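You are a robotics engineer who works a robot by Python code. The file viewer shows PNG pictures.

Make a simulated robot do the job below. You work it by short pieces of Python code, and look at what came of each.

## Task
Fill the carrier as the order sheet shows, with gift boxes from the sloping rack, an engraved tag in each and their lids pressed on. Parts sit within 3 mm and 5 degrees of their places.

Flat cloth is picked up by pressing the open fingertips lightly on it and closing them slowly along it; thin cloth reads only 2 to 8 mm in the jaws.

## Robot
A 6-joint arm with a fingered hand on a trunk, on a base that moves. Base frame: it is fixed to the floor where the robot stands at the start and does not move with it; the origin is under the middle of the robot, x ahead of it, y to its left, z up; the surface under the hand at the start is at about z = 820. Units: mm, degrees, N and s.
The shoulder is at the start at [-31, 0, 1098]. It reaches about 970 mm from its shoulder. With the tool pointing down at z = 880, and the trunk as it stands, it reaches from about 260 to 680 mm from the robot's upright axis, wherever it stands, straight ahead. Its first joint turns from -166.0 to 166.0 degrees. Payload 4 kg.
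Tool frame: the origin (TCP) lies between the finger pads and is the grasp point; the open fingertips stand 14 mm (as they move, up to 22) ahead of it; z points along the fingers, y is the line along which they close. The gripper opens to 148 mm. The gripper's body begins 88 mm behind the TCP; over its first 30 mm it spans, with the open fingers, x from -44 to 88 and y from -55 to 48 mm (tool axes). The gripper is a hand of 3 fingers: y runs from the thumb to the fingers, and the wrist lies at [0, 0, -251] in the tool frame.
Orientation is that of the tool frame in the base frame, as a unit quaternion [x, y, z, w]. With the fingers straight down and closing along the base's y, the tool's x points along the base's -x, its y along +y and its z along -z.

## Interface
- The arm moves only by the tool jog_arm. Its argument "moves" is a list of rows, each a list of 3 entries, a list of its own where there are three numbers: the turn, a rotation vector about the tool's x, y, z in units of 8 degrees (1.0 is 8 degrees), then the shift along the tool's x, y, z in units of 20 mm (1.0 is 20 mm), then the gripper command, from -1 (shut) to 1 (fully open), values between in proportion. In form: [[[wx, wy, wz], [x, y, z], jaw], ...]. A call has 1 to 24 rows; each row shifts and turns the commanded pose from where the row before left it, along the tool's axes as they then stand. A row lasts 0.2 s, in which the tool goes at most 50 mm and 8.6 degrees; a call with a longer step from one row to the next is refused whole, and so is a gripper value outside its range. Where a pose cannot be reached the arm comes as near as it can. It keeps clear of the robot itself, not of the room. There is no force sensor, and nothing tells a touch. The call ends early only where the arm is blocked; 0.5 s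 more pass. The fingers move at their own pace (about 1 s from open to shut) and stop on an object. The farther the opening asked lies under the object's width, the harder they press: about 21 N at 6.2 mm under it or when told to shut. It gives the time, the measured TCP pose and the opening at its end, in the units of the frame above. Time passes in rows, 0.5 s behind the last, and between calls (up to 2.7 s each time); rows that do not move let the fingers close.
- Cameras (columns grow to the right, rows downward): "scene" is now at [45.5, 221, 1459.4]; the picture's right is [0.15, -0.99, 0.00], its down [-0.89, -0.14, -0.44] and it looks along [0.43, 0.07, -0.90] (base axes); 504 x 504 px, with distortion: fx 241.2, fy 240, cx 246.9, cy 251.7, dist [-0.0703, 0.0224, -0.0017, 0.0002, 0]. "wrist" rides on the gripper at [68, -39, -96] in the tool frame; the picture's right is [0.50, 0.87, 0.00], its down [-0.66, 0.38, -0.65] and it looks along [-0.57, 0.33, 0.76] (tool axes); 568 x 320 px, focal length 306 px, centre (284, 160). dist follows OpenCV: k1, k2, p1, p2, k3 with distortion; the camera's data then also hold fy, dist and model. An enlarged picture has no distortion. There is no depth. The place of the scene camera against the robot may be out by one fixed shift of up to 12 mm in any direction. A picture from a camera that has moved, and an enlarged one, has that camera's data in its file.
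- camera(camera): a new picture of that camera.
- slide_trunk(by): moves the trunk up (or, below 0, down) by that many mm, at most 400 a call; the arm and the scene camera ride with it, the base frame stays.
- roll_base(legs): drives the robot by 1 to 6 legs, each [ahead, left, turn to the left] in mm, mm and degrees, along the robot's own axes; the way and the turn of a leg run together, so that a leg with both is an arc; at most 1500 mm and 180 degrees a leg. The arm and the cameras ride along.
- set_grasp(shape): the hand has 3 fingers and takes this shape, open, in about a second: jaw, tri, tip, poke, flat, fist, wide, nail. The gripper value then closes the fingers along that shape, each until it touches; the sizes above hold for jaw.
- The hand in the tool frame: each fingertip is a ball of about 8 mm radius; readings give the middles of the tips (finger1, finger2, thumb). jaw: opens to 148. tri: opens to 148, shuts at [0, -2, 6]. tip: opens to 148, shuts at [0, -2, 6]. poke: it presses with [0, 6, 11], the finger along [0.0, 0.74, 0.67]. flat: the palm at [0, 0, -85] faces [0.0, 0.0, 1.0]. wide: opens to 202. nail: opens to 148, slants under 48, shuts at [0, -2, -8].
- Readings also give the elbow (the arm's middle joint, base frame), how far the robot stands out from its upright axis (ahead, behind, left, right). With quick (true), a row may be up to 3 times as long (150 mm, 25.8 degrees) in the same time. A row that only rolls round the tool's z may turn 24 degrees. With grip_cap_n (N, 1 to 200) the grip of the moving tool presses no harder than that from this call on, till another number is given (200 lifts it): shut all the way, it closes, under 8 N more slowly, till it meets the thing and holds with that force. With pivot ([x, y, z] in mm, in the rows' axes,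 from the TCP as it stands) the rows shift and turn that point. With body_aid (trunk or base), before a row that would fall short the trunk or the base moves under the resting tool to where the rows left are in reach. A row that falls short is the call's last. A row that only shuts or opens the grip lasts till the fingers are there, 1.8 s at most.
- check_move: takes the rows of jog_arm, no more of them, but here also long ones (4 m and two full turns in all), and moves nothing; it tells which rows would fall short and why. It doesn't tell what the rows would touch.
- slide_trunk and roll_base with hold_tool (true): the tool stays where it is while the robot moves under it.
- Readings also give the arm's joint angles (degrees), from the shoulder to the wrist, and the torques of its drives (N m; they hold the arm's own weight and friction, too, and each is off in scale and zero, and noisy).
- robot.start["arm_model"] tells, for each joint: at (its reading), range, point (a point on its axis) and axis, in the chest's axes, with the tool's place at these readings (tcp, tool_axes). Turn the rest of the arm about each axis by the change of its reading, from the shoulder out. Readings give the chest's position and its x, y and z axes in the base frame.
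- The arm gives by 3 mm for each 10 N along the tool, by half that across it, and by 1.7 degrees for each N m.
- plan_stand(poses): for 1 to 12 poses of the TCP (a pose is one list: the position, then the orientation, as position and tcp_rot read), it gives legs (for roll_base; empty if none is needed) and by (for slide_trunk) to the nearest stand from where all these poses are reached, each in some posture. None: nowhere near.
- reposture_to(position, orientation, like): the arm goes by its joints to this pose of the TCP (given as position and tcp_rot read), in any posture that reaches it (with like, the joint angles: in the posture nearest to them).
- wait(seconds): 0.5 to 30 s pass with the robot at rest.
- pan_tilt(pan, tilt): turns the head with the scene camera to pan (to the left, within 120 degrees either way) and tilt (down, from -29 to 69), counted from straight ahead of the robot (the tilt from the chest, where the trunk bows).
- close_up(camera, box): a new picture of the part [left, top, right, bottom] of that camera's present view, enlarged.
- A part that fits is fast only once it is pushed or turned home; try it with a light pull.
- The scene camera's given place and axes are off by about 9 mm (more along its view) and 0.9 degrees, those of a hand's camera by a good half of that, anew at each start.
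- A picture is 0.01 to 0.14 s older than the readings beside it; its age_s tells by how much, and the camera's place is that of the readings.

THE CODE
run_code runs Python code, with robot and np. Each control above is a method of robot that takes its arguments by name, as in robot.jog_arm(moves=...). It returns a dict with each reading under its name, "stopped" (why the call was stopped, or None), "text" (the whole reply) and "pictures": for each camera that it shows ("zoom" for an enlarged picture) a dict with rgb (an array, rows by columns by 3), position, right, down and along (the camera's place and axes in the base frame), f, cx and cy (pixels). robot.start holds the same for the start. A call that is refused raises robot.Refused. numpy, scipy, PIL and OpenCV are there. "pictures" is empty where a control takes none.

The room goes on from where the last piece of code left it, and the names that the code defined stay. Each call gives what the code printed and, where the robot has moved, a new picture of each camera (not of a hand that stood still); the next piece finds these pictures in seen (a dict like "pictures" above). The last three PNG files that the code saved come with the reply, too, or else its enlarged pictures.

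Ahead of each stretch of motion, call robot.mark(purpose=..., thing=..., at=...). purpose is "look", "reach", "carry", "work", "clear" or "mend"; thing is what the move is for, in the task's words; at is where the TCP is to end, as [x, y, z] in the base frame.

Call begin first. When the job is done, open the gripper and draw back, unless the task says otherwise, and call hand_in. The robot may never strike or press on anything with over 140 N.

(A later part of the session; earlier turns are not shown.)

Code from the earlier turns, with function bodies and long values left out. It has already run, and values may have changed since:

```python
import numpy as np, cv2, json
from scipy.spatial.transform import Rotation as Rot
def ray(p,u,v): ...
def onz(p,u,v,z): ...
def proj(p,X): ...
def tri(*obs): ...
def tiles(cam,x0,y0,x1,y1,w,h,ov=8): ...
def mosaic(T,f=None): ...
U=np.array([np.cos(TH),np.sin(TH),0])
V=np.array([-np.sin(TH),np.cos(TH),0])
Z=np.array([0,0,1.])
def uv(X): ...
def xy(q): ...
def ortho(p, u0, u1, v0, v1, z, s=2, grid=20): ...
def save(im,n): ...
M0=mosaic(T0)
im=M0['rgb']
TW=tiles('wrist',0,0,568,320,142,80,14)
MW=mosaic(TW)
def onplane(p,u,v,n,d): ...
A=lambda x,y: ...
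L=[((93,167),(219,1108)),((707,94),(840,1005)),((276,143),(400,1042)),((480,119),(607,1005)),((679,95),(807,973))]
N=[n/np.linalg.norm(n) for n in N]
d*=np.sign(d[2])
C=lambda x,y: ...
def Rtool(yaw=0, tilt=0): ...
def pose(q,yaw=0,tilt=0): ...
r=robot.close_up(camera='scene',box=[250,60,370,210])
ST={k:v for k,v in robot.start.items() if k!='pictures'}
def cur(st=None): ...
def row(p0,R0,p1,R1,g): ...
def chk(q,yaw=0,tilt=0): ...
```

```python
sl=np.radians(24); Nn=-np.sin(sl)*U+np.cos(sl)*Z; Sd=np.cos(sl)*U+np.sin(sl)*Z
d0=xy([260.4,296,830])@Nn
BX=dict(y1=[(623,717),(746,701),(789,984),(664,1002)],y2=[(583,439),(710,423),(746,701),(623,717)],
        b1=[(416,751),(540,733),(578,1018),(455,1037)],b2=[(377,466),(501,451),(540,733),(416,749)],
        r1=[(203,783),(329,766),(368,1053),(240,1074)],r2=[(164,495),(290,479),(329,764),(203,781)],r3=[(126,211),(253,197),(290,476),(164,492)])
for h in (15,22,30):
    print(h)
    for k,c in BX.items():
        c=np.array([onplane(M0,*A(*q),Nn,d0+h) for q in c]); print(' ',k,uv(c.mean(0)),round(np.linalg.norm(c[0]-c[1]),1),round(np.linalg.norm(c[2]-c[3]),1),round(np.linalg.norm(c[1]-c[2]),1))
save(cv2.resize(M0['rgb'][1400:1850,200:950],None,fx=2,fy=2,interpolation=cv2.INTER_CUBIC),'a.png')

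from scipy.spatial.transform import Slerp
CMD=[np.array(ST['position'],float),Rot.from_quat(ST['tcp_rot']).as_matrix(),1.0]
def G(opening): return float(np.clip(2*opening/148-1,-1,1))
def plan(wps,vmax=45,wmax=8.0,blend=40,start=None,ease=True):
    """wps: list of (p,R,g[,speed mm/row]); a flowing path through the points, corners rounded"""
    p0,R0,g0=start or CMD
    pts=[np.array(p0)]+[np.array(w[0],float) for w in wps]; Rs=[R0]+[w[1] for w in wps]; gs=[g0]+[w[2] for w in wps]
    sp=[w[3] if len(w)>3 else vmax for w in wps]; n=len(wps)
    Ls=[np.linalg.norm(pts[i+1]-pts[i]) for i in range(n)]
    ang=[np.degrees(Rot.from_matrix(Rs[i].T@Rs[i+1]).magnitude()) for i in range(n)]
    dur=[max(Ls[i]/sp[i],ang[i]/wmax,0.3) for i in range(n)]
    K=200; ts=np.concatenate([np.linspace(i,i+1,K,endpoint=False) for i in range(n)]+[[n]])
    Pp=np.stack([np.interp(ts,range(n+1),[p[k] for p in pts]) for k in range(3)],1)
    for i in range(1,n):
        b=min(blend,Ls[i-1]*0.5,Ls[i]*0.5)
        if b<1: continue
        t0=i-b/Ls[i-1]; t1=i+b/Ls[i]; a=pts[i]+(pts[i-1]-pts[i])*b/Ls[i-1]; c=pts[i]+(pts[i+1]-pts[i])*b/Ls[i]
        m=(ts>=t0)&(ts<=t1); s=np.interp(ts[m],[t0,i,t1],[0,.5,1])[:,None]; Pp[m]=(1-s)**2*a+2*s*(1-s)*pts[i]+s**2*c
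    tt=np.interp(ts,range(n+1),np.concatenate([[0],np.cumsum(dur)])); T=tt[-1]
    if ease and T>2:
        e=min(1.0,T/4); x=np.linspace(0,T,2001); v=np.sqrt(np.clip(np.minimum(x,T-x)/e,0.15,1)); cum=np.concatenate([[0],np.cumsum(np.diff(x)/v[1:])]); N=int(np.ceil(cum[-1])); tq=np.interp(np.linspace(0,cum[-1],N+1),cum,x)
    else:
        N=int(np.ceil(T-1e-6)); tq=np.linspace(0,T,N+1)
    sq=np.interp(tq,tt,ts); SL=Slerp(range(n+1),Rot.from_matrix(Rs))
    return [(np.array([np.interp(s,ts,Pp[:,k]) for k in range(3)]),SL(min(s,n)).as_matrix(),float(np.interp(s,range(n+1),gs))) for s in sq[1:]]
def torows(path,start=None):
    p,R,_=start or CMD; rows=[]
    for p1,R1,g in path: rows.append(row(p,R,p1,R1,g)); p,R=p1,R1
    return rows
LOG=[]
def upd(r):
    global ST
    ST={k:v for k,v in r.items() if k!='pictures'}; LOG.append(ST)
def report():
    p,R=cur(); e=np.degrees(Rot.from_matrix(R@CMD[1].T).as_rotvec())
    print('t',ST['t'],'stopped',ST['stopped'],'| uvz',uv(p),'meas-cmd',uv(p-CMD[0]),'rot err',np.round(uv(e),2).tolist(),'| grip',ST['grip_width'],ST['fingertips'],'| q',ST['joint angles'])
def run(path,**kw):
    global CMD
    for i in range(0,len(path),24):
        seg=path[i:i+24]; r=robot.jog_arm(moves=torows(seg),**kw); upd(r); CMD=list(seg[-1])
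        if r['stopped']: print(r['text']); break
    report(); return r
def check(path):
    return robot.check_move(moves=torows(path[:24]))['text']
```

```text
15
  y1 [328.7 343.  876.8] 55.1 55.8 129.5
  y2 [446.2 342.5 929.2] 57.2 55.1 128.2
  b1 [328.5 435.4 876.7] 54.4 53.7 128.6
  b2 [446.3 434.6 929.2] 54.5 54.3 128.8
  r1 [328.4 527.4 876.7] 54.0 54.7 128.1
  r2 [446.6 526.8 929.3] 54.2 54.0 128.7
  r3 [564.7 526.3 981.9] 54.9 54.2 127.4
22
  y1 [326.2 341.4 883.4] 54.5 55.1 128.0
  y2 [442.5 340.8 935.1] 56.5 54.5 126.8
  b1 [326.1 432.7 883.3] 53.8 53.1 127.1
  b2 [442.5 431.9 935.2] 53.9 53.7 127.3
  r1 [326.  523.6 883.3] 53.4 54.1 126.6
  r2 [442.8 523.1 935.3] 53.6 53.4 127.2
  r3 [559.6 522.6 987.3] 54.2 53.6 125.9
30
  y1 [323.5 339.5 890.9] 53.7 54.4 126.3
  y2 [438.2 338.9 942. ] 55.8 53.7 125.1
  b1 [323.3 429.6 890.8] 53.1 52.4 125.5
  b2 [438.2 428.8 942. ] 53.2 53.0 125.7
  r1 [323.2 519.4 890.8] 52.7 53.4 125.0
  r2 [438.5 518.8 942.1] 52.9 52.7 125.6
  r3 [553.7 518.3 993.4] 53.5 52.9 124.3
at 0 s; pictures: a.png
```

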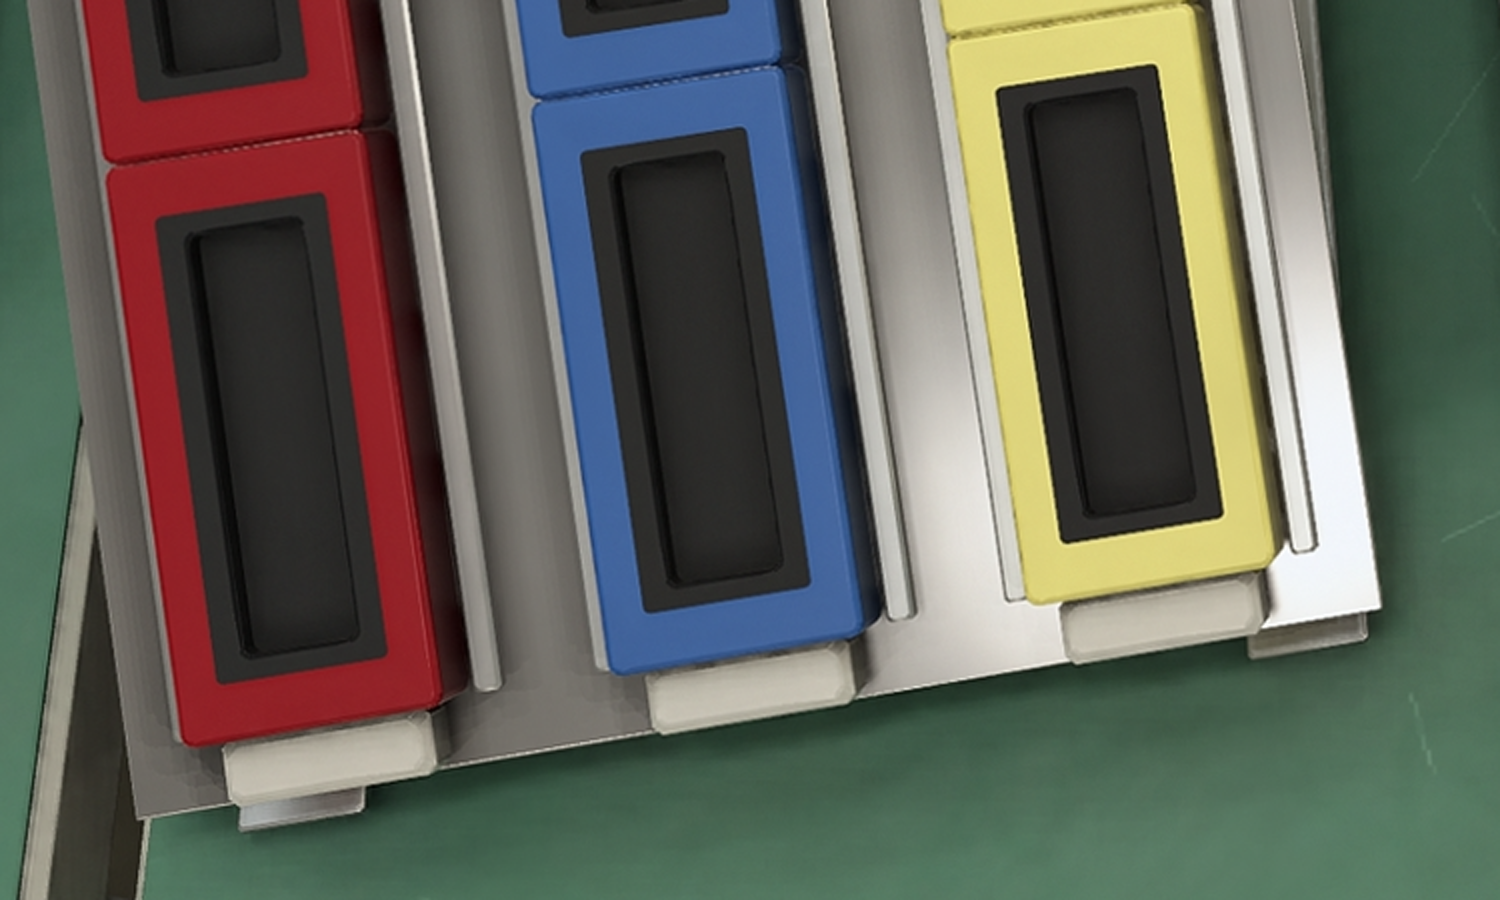

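```python
Rr=Rtool(0,24)
top=xy([440,340,938])
pg=top-14*(-Rr[:,1])*1.0   # the box's middle lies 14 mm towards the thumb
pg=top+13*Rr[:,1]
robot.mark(purpose='reach',thing='yellow gift box',at=list(map(float,pg)))
path=plan([(pg+90*Nn,Rr,G(96))])
print(len(path),check(path))
r=run(path); print(r['text'])
```

```text
9 would fall short: row 6, 7, 8, 9 (row 6: the arm would meet the robot's body; short by 15.0 mm and 1.0 degrees; another posture of the arm reaches the last pose; with body_aid the robot looks for a place from which the rows are in reach)
fingertips at the last pose, as now bent (base frame): [[200.0, 482.0, 986.0], [323.0, 523.0, 1044.0], [300.0, 386.0, 1015.0]]
t 1.8 stopped None | uvz [ 420.9  243.8 1063.1] meas-cmd [  17.5 -109.2   42.9] rot err [1.15, 8.27, -6.42] | grip 113.5 [[54.6, 30.9, 6.9], [-55.1, 31.1, 6.3], [-0.5, -65.5, 6.2]] | q [-54.0, 9.8, 0.0, 105.6, -22.5, 48.9, -35.7]
t: 1.8
position: [322.4, 364.2, 1063.1]
tcp_rot: [-0.102, 0.985, 0.02, 0.135]
grip_width: 113.5
shape: jaw
fingertips: [[54.6, 30.9, 6.9], [-55.1, 31.1, 6.3], [-0.5, -65.5, 6.2]]
joint angles: [-54.0, 9.8, 0.0, 105.6, -22.5, 48.9, -35.7]
joint torques: [-1.25, -13.9, 0.0, -6.29, -0.07, -0.03, 0.04]
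elbow: [84.8, 81.9, 1445.6]
out of reach, approached as far as the arm can: row 6 (row 6: the arm would meet the robot's body; short by 15.0 mm and 1.0 degrees)
joints allow a turn about the tool's z of: [200.0, -130.0]
trunk travel left (down, up): [-250.0, 67.0]
robot x, y, heading: [1.1, 1.0, -0.0]
stands out: [384.0, 293.0, 424.0, 260.0]
chest position: [-60.2, -0.6, 1103.1]
chest axes: [[0.988, 0.0, -0.1543], [0.0, 1.0, 0.0001], [0.1543, -0.0001, 0.988]]
head pan, tilt: [8.7, 64.1]
at 2 s; pictures: scene, wrist
```

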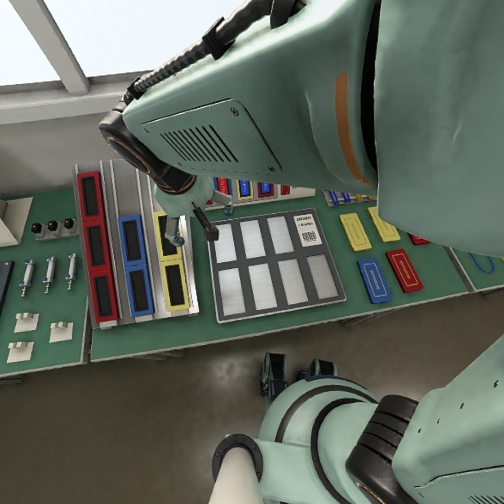

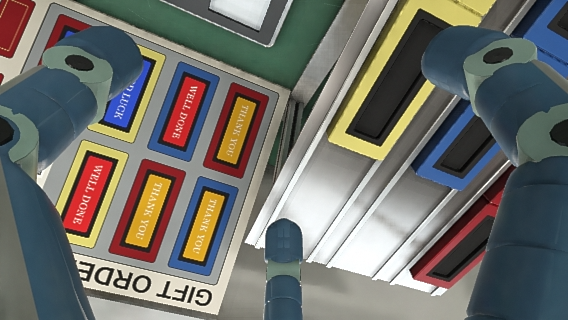

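```python
CMD=[*cur(),G(113.5)]
VIEWS={}
def grab(name,scene=None,wrist=(0,0,568,320),k=4):
    d={'st':dict(ST)}
    if wrist: d['w']=mosaic(tiles('wrist',*wrist,568//k,320//k,10))
    if scene: d['s']=mosaic(tiles('scene',*scene,84,84,12))
    VIEWS[name]=d; return d
VIEWS['v0']={'st':{k:v for k,v in robot.start.items() if k!='pictures'},'w':MW,'s':M0}
grab('v1',scene=(60,150,360,340))
AM=robot.start['arm_model']
def fk(q):
    T=np.eye(4); out=[]
    for i in range(7):
        a=np.array(AM['axis'][i]);pt=np.array(AM['point'][i])
        out.append(T[:3,:3]@pt+T[:3,3])
        if np.linalg.norm(a)<0.5: continue
        R=Rot.from_rotvec(a/np.linalg.norm(a)*np.radians(q[i]-AM['at'][i])).as_matrix(); Ti=np.eye(4);Ti[:3,:3]=R;Ti[:3,3]=pt-R@pt; T=T@Ti
    return T[:3,:3]@np.array(AM['tcp'])+T[:3,3],T[:3,:3]@np.array(AM['tool_axes']).T,out
def chest(st=None):
    st=st or ST; return np.array(st['chest position']),np.array(st['chest axes']).T
p,R,_=fk(ST['joint angles']); c,Cx=chest(); print(c+Cx@p,ST['position'],Rot.from_matrix(Cx@R).as_quat().round(3).tolist())
from scipy.optimize import least_squares
def ik(p,R,q0=None,ch=None):
    c,Cx=ch or chest(); pl=Cx.T@(p-c); Rl=Cx.T@R; q0=np.array(q0 if q0 is not None else AM['at']); idx=[0,1,3,4,5,6]
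    def f(x):
        q=np.zeros(7);q[idx]=x; a,b,_=fk(q); return np.concatenate([a-pl,200*Rot.from_matrix(b@Rl.T).as_rotvec()])
    s=least_squares(f,q0[idx]); q=np.zeros(7);q[idx]=s.x; return q,np.linalg.norm(s.fun)
def emu(p,R,stand):
    su,sv,h=stand; Rz=Rot.from_rotvec([0,0,-np.radians(h)]).as_matrix(); x,y,h0=ST['robot x, y, heading']
    R0=Rot.from_rotvec([0,0,np.radians(h0)]).as_matrix()
    return R0@Rz@(p-xy([su,sv,0]))+np.array([x,y,0]),R0@Rz@R
TG=dict(r1=([326,535,875],0,24),r1up=([290,535,955],0,24),r3=([560,535,980],0,24),r2=([442,535,930],0,24),y1=([326,353,875],0,24),y1up=([290,353,955],0,24),N4=([305,218,840],0,0),N4up=([305,218,930],0,0),N7=([305,-38,840],0,0),N7up=([305,-38,930],0,0),tag7=([580,-420,835],0,0),tag7up=([580,-420,900],0,0),lidb=([270,-185,828],0,0),blue=([675,-217,828],-90,0),blueup=([675,-217,900],-90,0),blue2=([675,-217,828],90,0))
for stand in [(20,-70,42),(35,-60,45)]:
    print(stand)
    for k,(q,yw,tl) in TG.items():
        p,R=emu(xy(q),Rtool(yw,tl),stand); qq,e=ik(p,R)
        p0,R0=cur(); rows=torows(plan([(p,R,0)],vmax=100,wmax=20,ease=False))
        print('  ',k,qq,round(e,1),robot.check_move(moves=rows)['text'].split('\n')[0][:150])
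```

```text
[ 322.9  364.4 1063.8] [322.4, 364.2, 1063.1] [-0.103, 0.985, 0.021, 0.135]
(20, -70, 42)
   r1 [-46.2  54.5   0.   60.1 -35.6  55.5  -1.3] 0.0 every row is in reach
   r1up [-50.   46.8   0.   62.5 -34.1  62.   -1.5] 0.0 every row is in reach
   r3 [-30.1  68.8   0.   12.1 -24.4  69.  -34.6] 37.2 would fall short: row 5 (row 5: the arm is stretched; short by 73.0 mm and 7.0 degrees; no clear posture reaches the last pose from here; it does with
   r2 [-37.8  62.7   0.   32.1 -28.4  68.2 -21.1] 0.0 every row is in reach
   y1 [-38.8  32.1   0.  105.9 -52.2  34.4  15.4] 0.0 every row is in reach
   y1up [-43.7  22.3   0.  107.7 -44.2  42.4   9.5] 0.0 every row is in reach
   N4 [-20.5  26.8   0.  118.3  -6.9  26.7 -39.9] 0.0 every row is in reach
   N4up [-21.2  15.8   0.  116.7  -5.1  39.3 -41.5] 0.0 every row is in reach
   N7 [ 15.3  17.6   0.  140.4   9.9  13.7 -91.2] 0.0 every row is in reach
   N7up [ 16.    2.4   0.  138.5   4.8  30.7 -86.4] 0.0 every row is in reach
   tag7 [  53.5   60.2    0.    53.4    8.1   61.4 -123.5] 0.0 every row is in reach
   tag7up [  54.2   55.2    0.    52.5    7.8   67.3 -123.3] 0.0 every row is in reach
   lidb [  43.5   20.7    0.   143.9   34.6   10.8 -143.6] 0.0 would fall short: row 4, 5, 6, 7 (row 4: joint 3 at its end (1 is at the shoulder); short by 44.0 mm and 3.0 degrees; another posture of the arm reach
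   blue [ 34.8  63.3   0.   43.8   5.5  65.7 -13.1] 0.0 every row is in reach
   blueup [ 35.3  57.9   0.   42.8   5.4  72.1 -13. ] 0.0 every row is in reach
   blue2 [  34.8   63.3    0.    43.8    5.5   65.7 -193.1] 0.0 would fall short: row 7, 8, 9 (row 7: joint 6 at its end (1 is at the shoulder); short by 13.0 mm and 2.0 degrees; another posture of the arm reaches 
(35, -60, 45)
   r1 [-44.3  51.9   0.   65.1 -36.5  53.8   1.4] 0.0 every row is in reach
   r1up [-48.2  44.3   0.   67.  -34.6  60.5   0.9] 0.0 every row is in reach
   r3 [-27.7  68.3   0.   12.1 -24.1  71.8 -34.2] 27.0 would fall short: row 5 (row 5: the arm is stretched; short by 54.0 mm and 5.0 degrees; no clear posture reaches the last pose from here; it does with
   r2 [-35.6  57.2   0.   42.9 -29.4  63.6 -17.5] 0.0 every row is in reach
   y1 [-37.   30.5   0.  109.1 -53.7  33.7  18.5] 0.0 every row is in reach
   y1up [-42.   20.5   0.  110.6 -44.8  41.9  11.8] 0.0 every row is in reach
   N4 [-18.2  25.2   0.  121.7  -6.6  24.8 -39.4] 0.0 every row is in reach
   N4up [-18.8  13.8   0.  120.1  -4.7  37.8 -41.1] 0.0 every row is in reach
   N7 [ 19.5  16.7   0.  143.3  14.4  12.  -96.8] 0.0 every row is in reach
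   N7up [ 20.5   0.6   0.  141.4   6.2  29.8 -89. ] 0.0 every row is in reach
   tag7 [  57.8   58.8    0.    57.4    8.7   59.3 -125.4] 0.0 every row is in reach
   tag7up [  58.5   53.7    0.    56.6    8.3   65.3 -125.1] 0.0 every row is in reach
   lidb [-130.9  -32.4    0.   238.3   18.9  -21.1   50.1] 0.0 would fall short: row 4, 5, 6, 7 (row 4: joint 3 at its end (1 is at the shoulder); short by 71.0 mm and 4.0 degrees; another posture of the arm reach
   blue [ 38.7  60.3   0.   51.    6.3  61.9 -14.7] 0.0 every row is in reach
   blueup [ 39.3  54.6   0.   50.2   6.   68.4 -14.6] 0.0 every row is in reach
   blue2 [  38.7   60.3    0.    51.     6.3   61.9 -194.8] 0.0 would fall short: row 7, 8, 9 (row 7: joint 6 at its end (1 is at the shoulder); short by 36.0 mm and 3.0 degrees; another posture of the arm reaches
at 2 s; pictures: scene, wrist, 127_zoom.png, 128_zoom.png, 129_zoom.png
```

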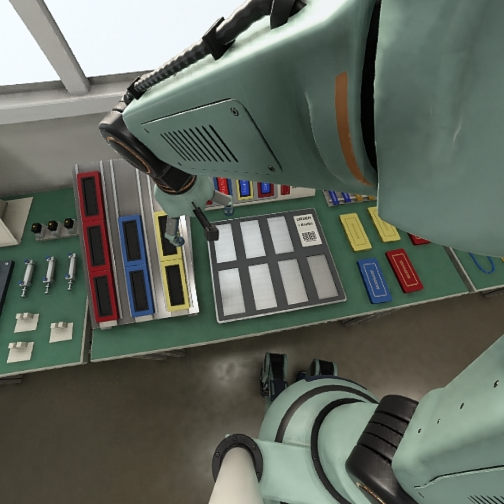

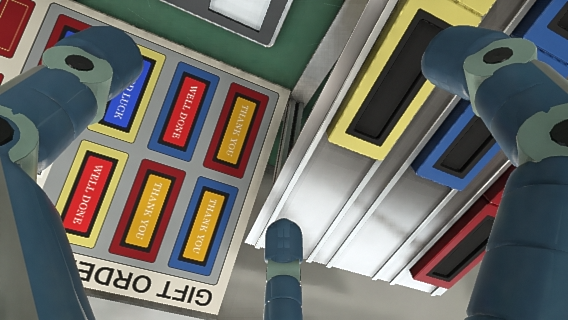

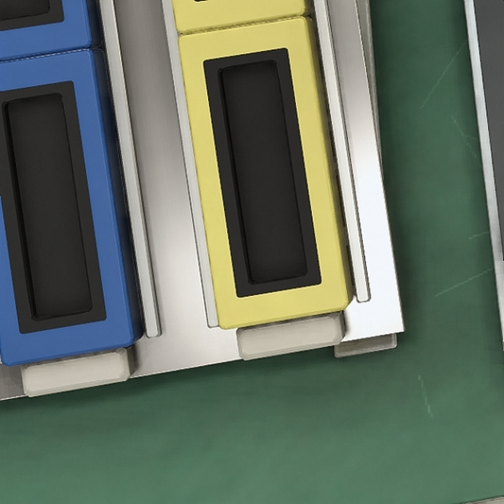

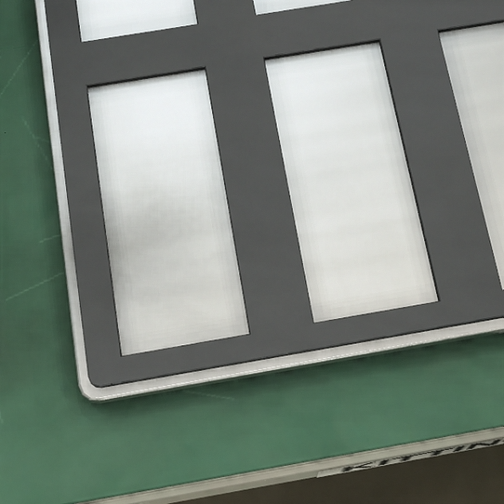

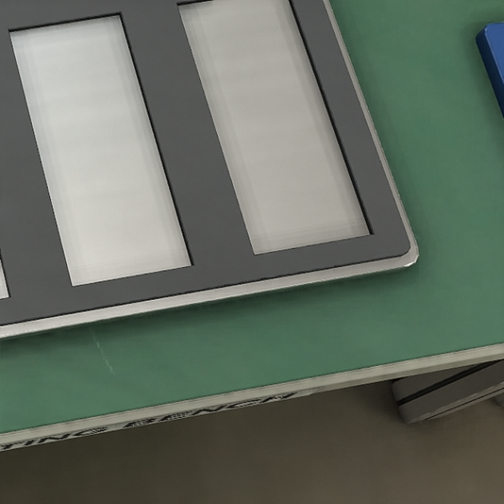

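```python
for stand in [(8,58,42)]:
    for k,(q,yw,tl) in TG.items():
        if k[0] not in 'ryN': continue
        p,R=emu(xy(q),Rtool(yw,tl),stand); qq,e=ik(p,R); print(k,qq,round(e,1))
robot.mark(purpose='reach',thing='yellow gift box',at=list(map(float,pg)))
r=robot.roll_base(legs=[[0,60,42]],hold_tool=True); upd(r); print(r['text'])
CMD=[*cur(),CMD[2]]
```

```text
r1 [-40.4  38.    0.   93.6 -45.6  39.4   8.6] 0.0
r1up [-44.8  29.    0.   95.6 -40.5  46.9   5.2] 0.0
r3 [-23.   51.1   0.   45.  -23.6  60.5 -35.2] 0.0
r2 [-30.9  40.    0.   76.7 -33.9  45.9 -14.5] 0.0
y1 [-28.4  22.    0.  126.3 -71.4  24.   27.8] 0.0
y1up [-33.9   9.3   0.  128.4 -52.4  31.9  11.3] 0.0
N4 [ -4.6  21.    0.  130.9  -2.2  19.3 -59.8] 0.0
N4up [ -4.8   7.9   0.  129.3  -1.3  34.  -60.6] 0.0
N7 [  37.9   20.4    0.   137.    19.5   16.5 -122.8] 0.0
N7up [  39.4    6.1    0.   135.3   10.6   32.2 -114.5] 0.0
t: 8.0
position: [324.2, 363.5, 1063.7]
tcp_rot: [-0.103, 0.985, 0.02, 0.134]
grip_width: 112.1
shape: jaw
fingertips: [[55.2, 32.0, 5.4], [-55.6, 32.1, 5.6], [1.0, -64.3, 5.8]]
joint angles: [-4.6, 4.1, 0.0, 108.9, -12.5, 45.4, -47.9]
joint torques: [0.45, -13.18, -0.21, -6.47, 0.0, -0.18, 0.05]
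elbow: [42.5, 115.6, 1454.2]
trunk travel left (down, up): [-250.0, 67.0]
robot x, y, heading: [-18.8, 54.4, 41.9]
stands out: [539.0, 293.0, 340.0, 260.0]
chest position: [-66.0, 13.6, 1103.0]
chest axes: [[0.7362, 0.659, -0.1542], [-0.6669, 0.7451, 0.0003], [0.115, 0.1026, 0.988]]
head pan, tilt: [8.7, 64.1]
at 8 s; pictures: scene, wrist
```

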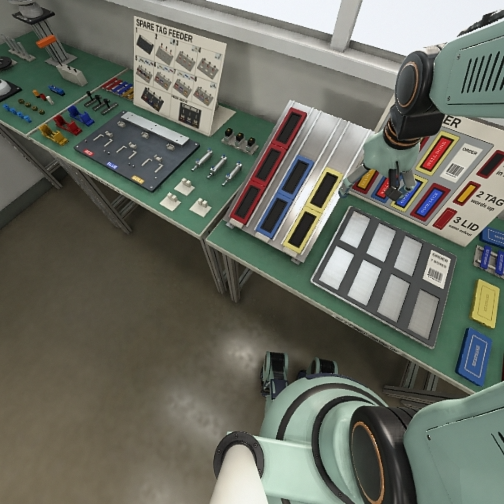

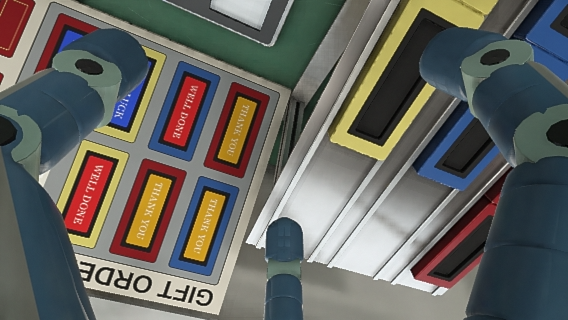

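```python
grab('v2',scene=(200,90,504,400))
def go(wps,force=False,kw={},**pk):
    path=plan(wps,**pk)
    if len(path)<=24: t=check(path)
    else:
        idx=np.unique(np.round(np.linspace(0,len(path)-1,24)).astype(int)); t=robot.check_move(moves=torows([path[i] for i in idx]))['text']
    if not t.startswith('every row') and not force:
        raise RuntimeError('NOT MOVED: '+t)
    print('rows',len(path)); return run(path,**kw)
r=go([(pg+90*Nn,Rr,G(96))])
d=grab('v3',scene=(220,90,480,350))
save(cv2.resize(d['w']['rgb'],None,fx=0.75,fy=0.75,interpolation=cv2.INTER_AREA),'a.png')
```

```text
rows 4
t 9.3 stopped None | uvz [ 402.1  354.2 1019.6] meas-cmd [-1.3  1.2 -0.6] rot err [0.01, 0.04, -0.17] | grip 93.4 [[44.9, 26.0, 5.9], [-44.8, 25.6, 6.1], [-0.1, -54.9, 5.9]] | q [-20.8, 11.3, 0.0, 109.7, -33.1, 37.5, -22.1]
at 9 s; pictures: scene, wrist, a.png
```

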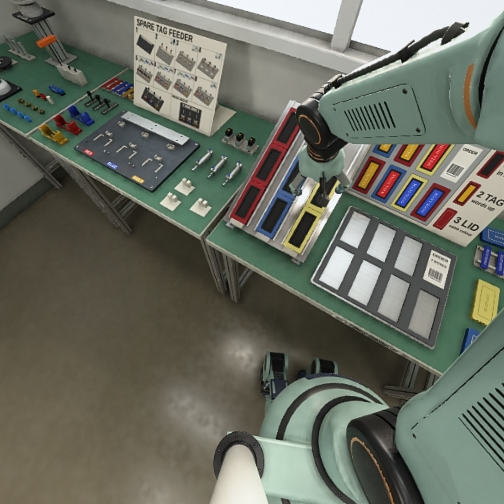

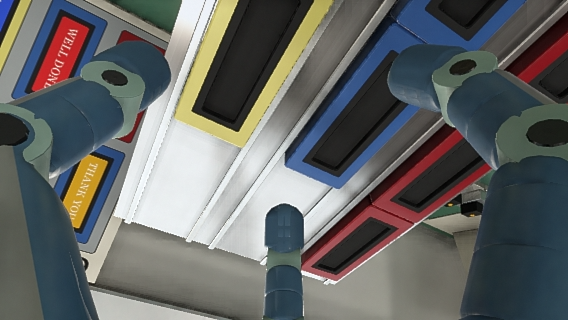

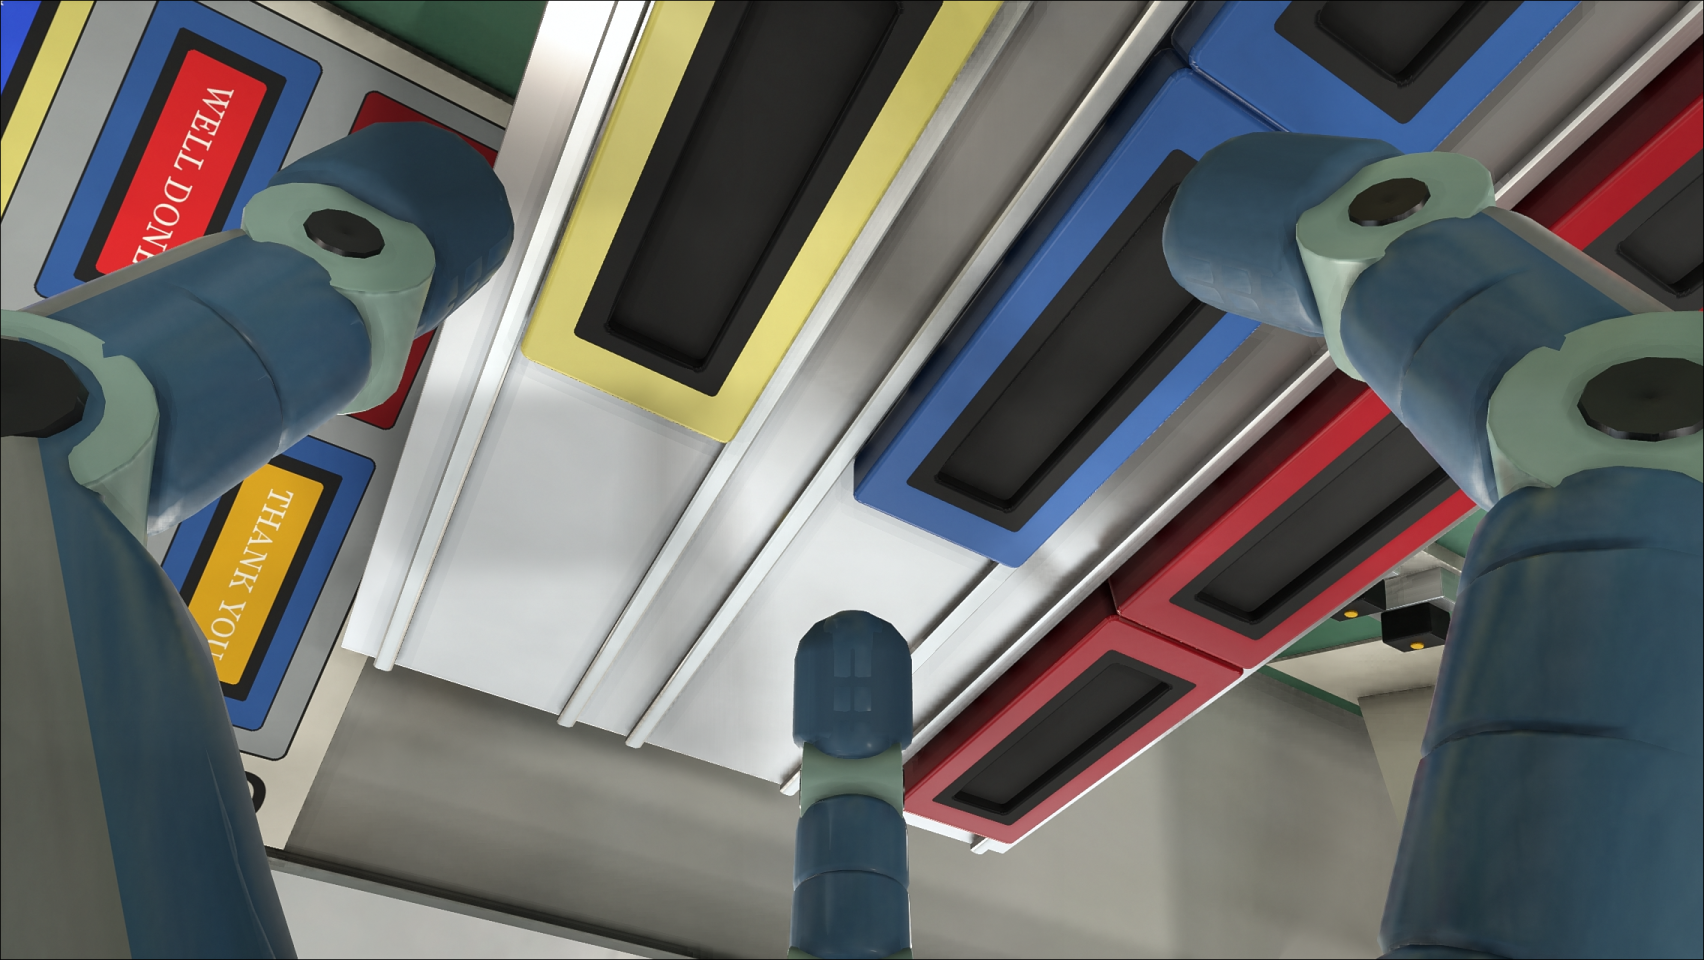

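```python
from scipy.ndimage import map_coordinates, gaussian_filter
CAL={'w':np.zeros(6),'s':np.zeros(6)}   # rotation (deg, camera axes), shift (mm, camera axes)
def camRt(p,c,dv=None):
    R=np.stack([p['right'],p['down'],p['along']],1); u_,_,vt=np.linalg.svd(R); R=u_@vt
    x=np.array(c,float)+(0 if dv is None else dv)
    return R@Rot.from_rotvec(np.radians(x[:3])).as_matrix(),p['position']+R@x[3:6]
def cal(p,kind,dv=None):
    R,t=camRt(p,CAL[kind],dv); q=dict(p); q.update(position=t,right=R[:,0],down=R[:,1],along=R[:,2]); return q
def rect_edges(c,ex,ey,hx,hy,trim=3):
    E=[]
    for n,t,hn,ht in ((ex,ey,hx,hy),(-ex,ey,hx,hy),(ey,ex,hy,hx),(-ey,ex,hy,hx)):
        E.append((c+n*hn-t*(ht-trim),c+n*hn+t*(ht-trim),n))
    return E
def sig(p,kind='max'):
    key='sig_'+kind
    if key not in p:
        a=p['rgb'].astype(np.float32)
        s={'max':lambda:a.max(2),'min':lambda:a.min(2),'sat':lambda:a.max(2)-a.min(2),'r':lambda:a[...,0],'g':lambda:a[...,1],'b':lambda:a[...,2],'rg':lambda:a[...,0]-a[...,1],'bg':lambda:a[...,2]-a[...,1],'yb':lambda:(a[...,0]+a[...,1])/2-a[...,2]}[kind]()
        p[key]=cv2.GaussianBlur(s,(0,0),1.0)
    return p[key]
def find_edge(p,q,a,b,n,pol,win,kind='max',step=3.0,thr=6,test=None):
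    """points of the edge a-b (outward normal n); pol=+1: the signal rises outward"""
    m=max(3,int(np.linalg.norm(b-a)/step)); X=a+(b-a)*np.linspace(0,1,m)[:,None]
    if ((X-q['position'])@q['along']).min()<20: return np.zeros((0,2))
    x=proj(q,X); t=x[-1]-x[0]; t/=np.linalg.norm(t); nn=np.array([-t[1],t[0]]); dn=proj(q,X[m//2]+n)[0]-x[m//2]
    if dn@nn<0: nn=-nn
    w=max(3,win*abs(dn@nn)); s=np.arange(-w,w+0.01,0.5); S=sig(p,kind); H,W=S.shape
    pts=x[:,None]+s[None,:,None]*nn; ok=(pts[...,0].min(1)>3)&(pts[...,0].max(1)<W-4)&(pts[...,1].min(1)>3)&(pts[...,1].max(1)<H-4)
    out=[]
    for P_ in pts[ok]:
        pr=np.mean([map_coordinates(S,[P_[:,1]+k*t[1],P_[:,0]+k*t[0]],order=1) for k in(-2,0,2)],0); g=np.gradient(pr)*2*pol; i=int(np.argmax(g))
        if i<2 or i>len(g)-3 or g[i]<thr: continue
        lo,hi=max(0,i-5),min(len(g),i+6); ww=np.clip(g[lo:hi]-0.3*g[i],0,None); e=P_[0]+nn*0.5*(ww@np.arange(lo,hi)/ww.sum())
        if test is not None:
            ci=p['rgb'][int(np.clip(e[1]-4*nn[1],0,H-1)),int(np.clip(e[0]-4*nn[0],0,W-1))].astype(float); co=p['rgb'][int(np.clip(e[1]+4*nn[1],0,H-1)),int(np.clip(e[0]+4*nn[0],0,W-1))].astype(float)
            if not test(ci,co): continue
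        out.append(e)
    return np.array(out).reshape(-1,2)
def edge_res(q,a,b,pts):
    x=proj(q,np.array([a,b])); t=x[1]-x[0]; t/=np.linalg.norm(t); return (pts-x[0])@np.array([-t[1],t[0]])
def show(p,q,E,pts=None,scale=1,crop=None):
    im=np.ascontiguousarray(p['rgb'].copy())
    for e in E:
        if min((e[0]-q['position'])@q['along'],(e[1]-q['position'])@q['along'])<20: continue
        x=proj(q,np.array(e[:2])); cv2.line(im,tuple(np.round(x[0]*16).astype(int).tolist()),tuple(np.round(x[1]*16).astype(int).tolist()),(0,255,0),1,cv2.LINE_AA,4)
    if pts is not None:
        for x in pts: cv2.circle(im,(int(round(x[0])),int(round(x[1]))),2,(255,0,255),-1)
    if crop: im=im[crop[1]:crop[3],crop[0]:crop[2]]
    return cv2.resize(im,None,fx=scale,fy=scale,interpolation=cv2.INTER_AREA if scale<1 else cv2.INTER_CUBIC)
save(cv2.resize(VIEWS['v1']['w']['rgb'],None,fx=0.75,fy=0.75,interpolation=cv2.INTER_AREA),'a.png')
save(VIEWS['v2']['s']['rgb'],'b.png'); print(VIEWS['v2']['s']['rgb'].shape)
save(M0['rgb'][400:1200,650:1600],'c.png')
```

```text
(1863, 1811, 3)
at 9 s; pictures: a.png, b.png, c.png
```

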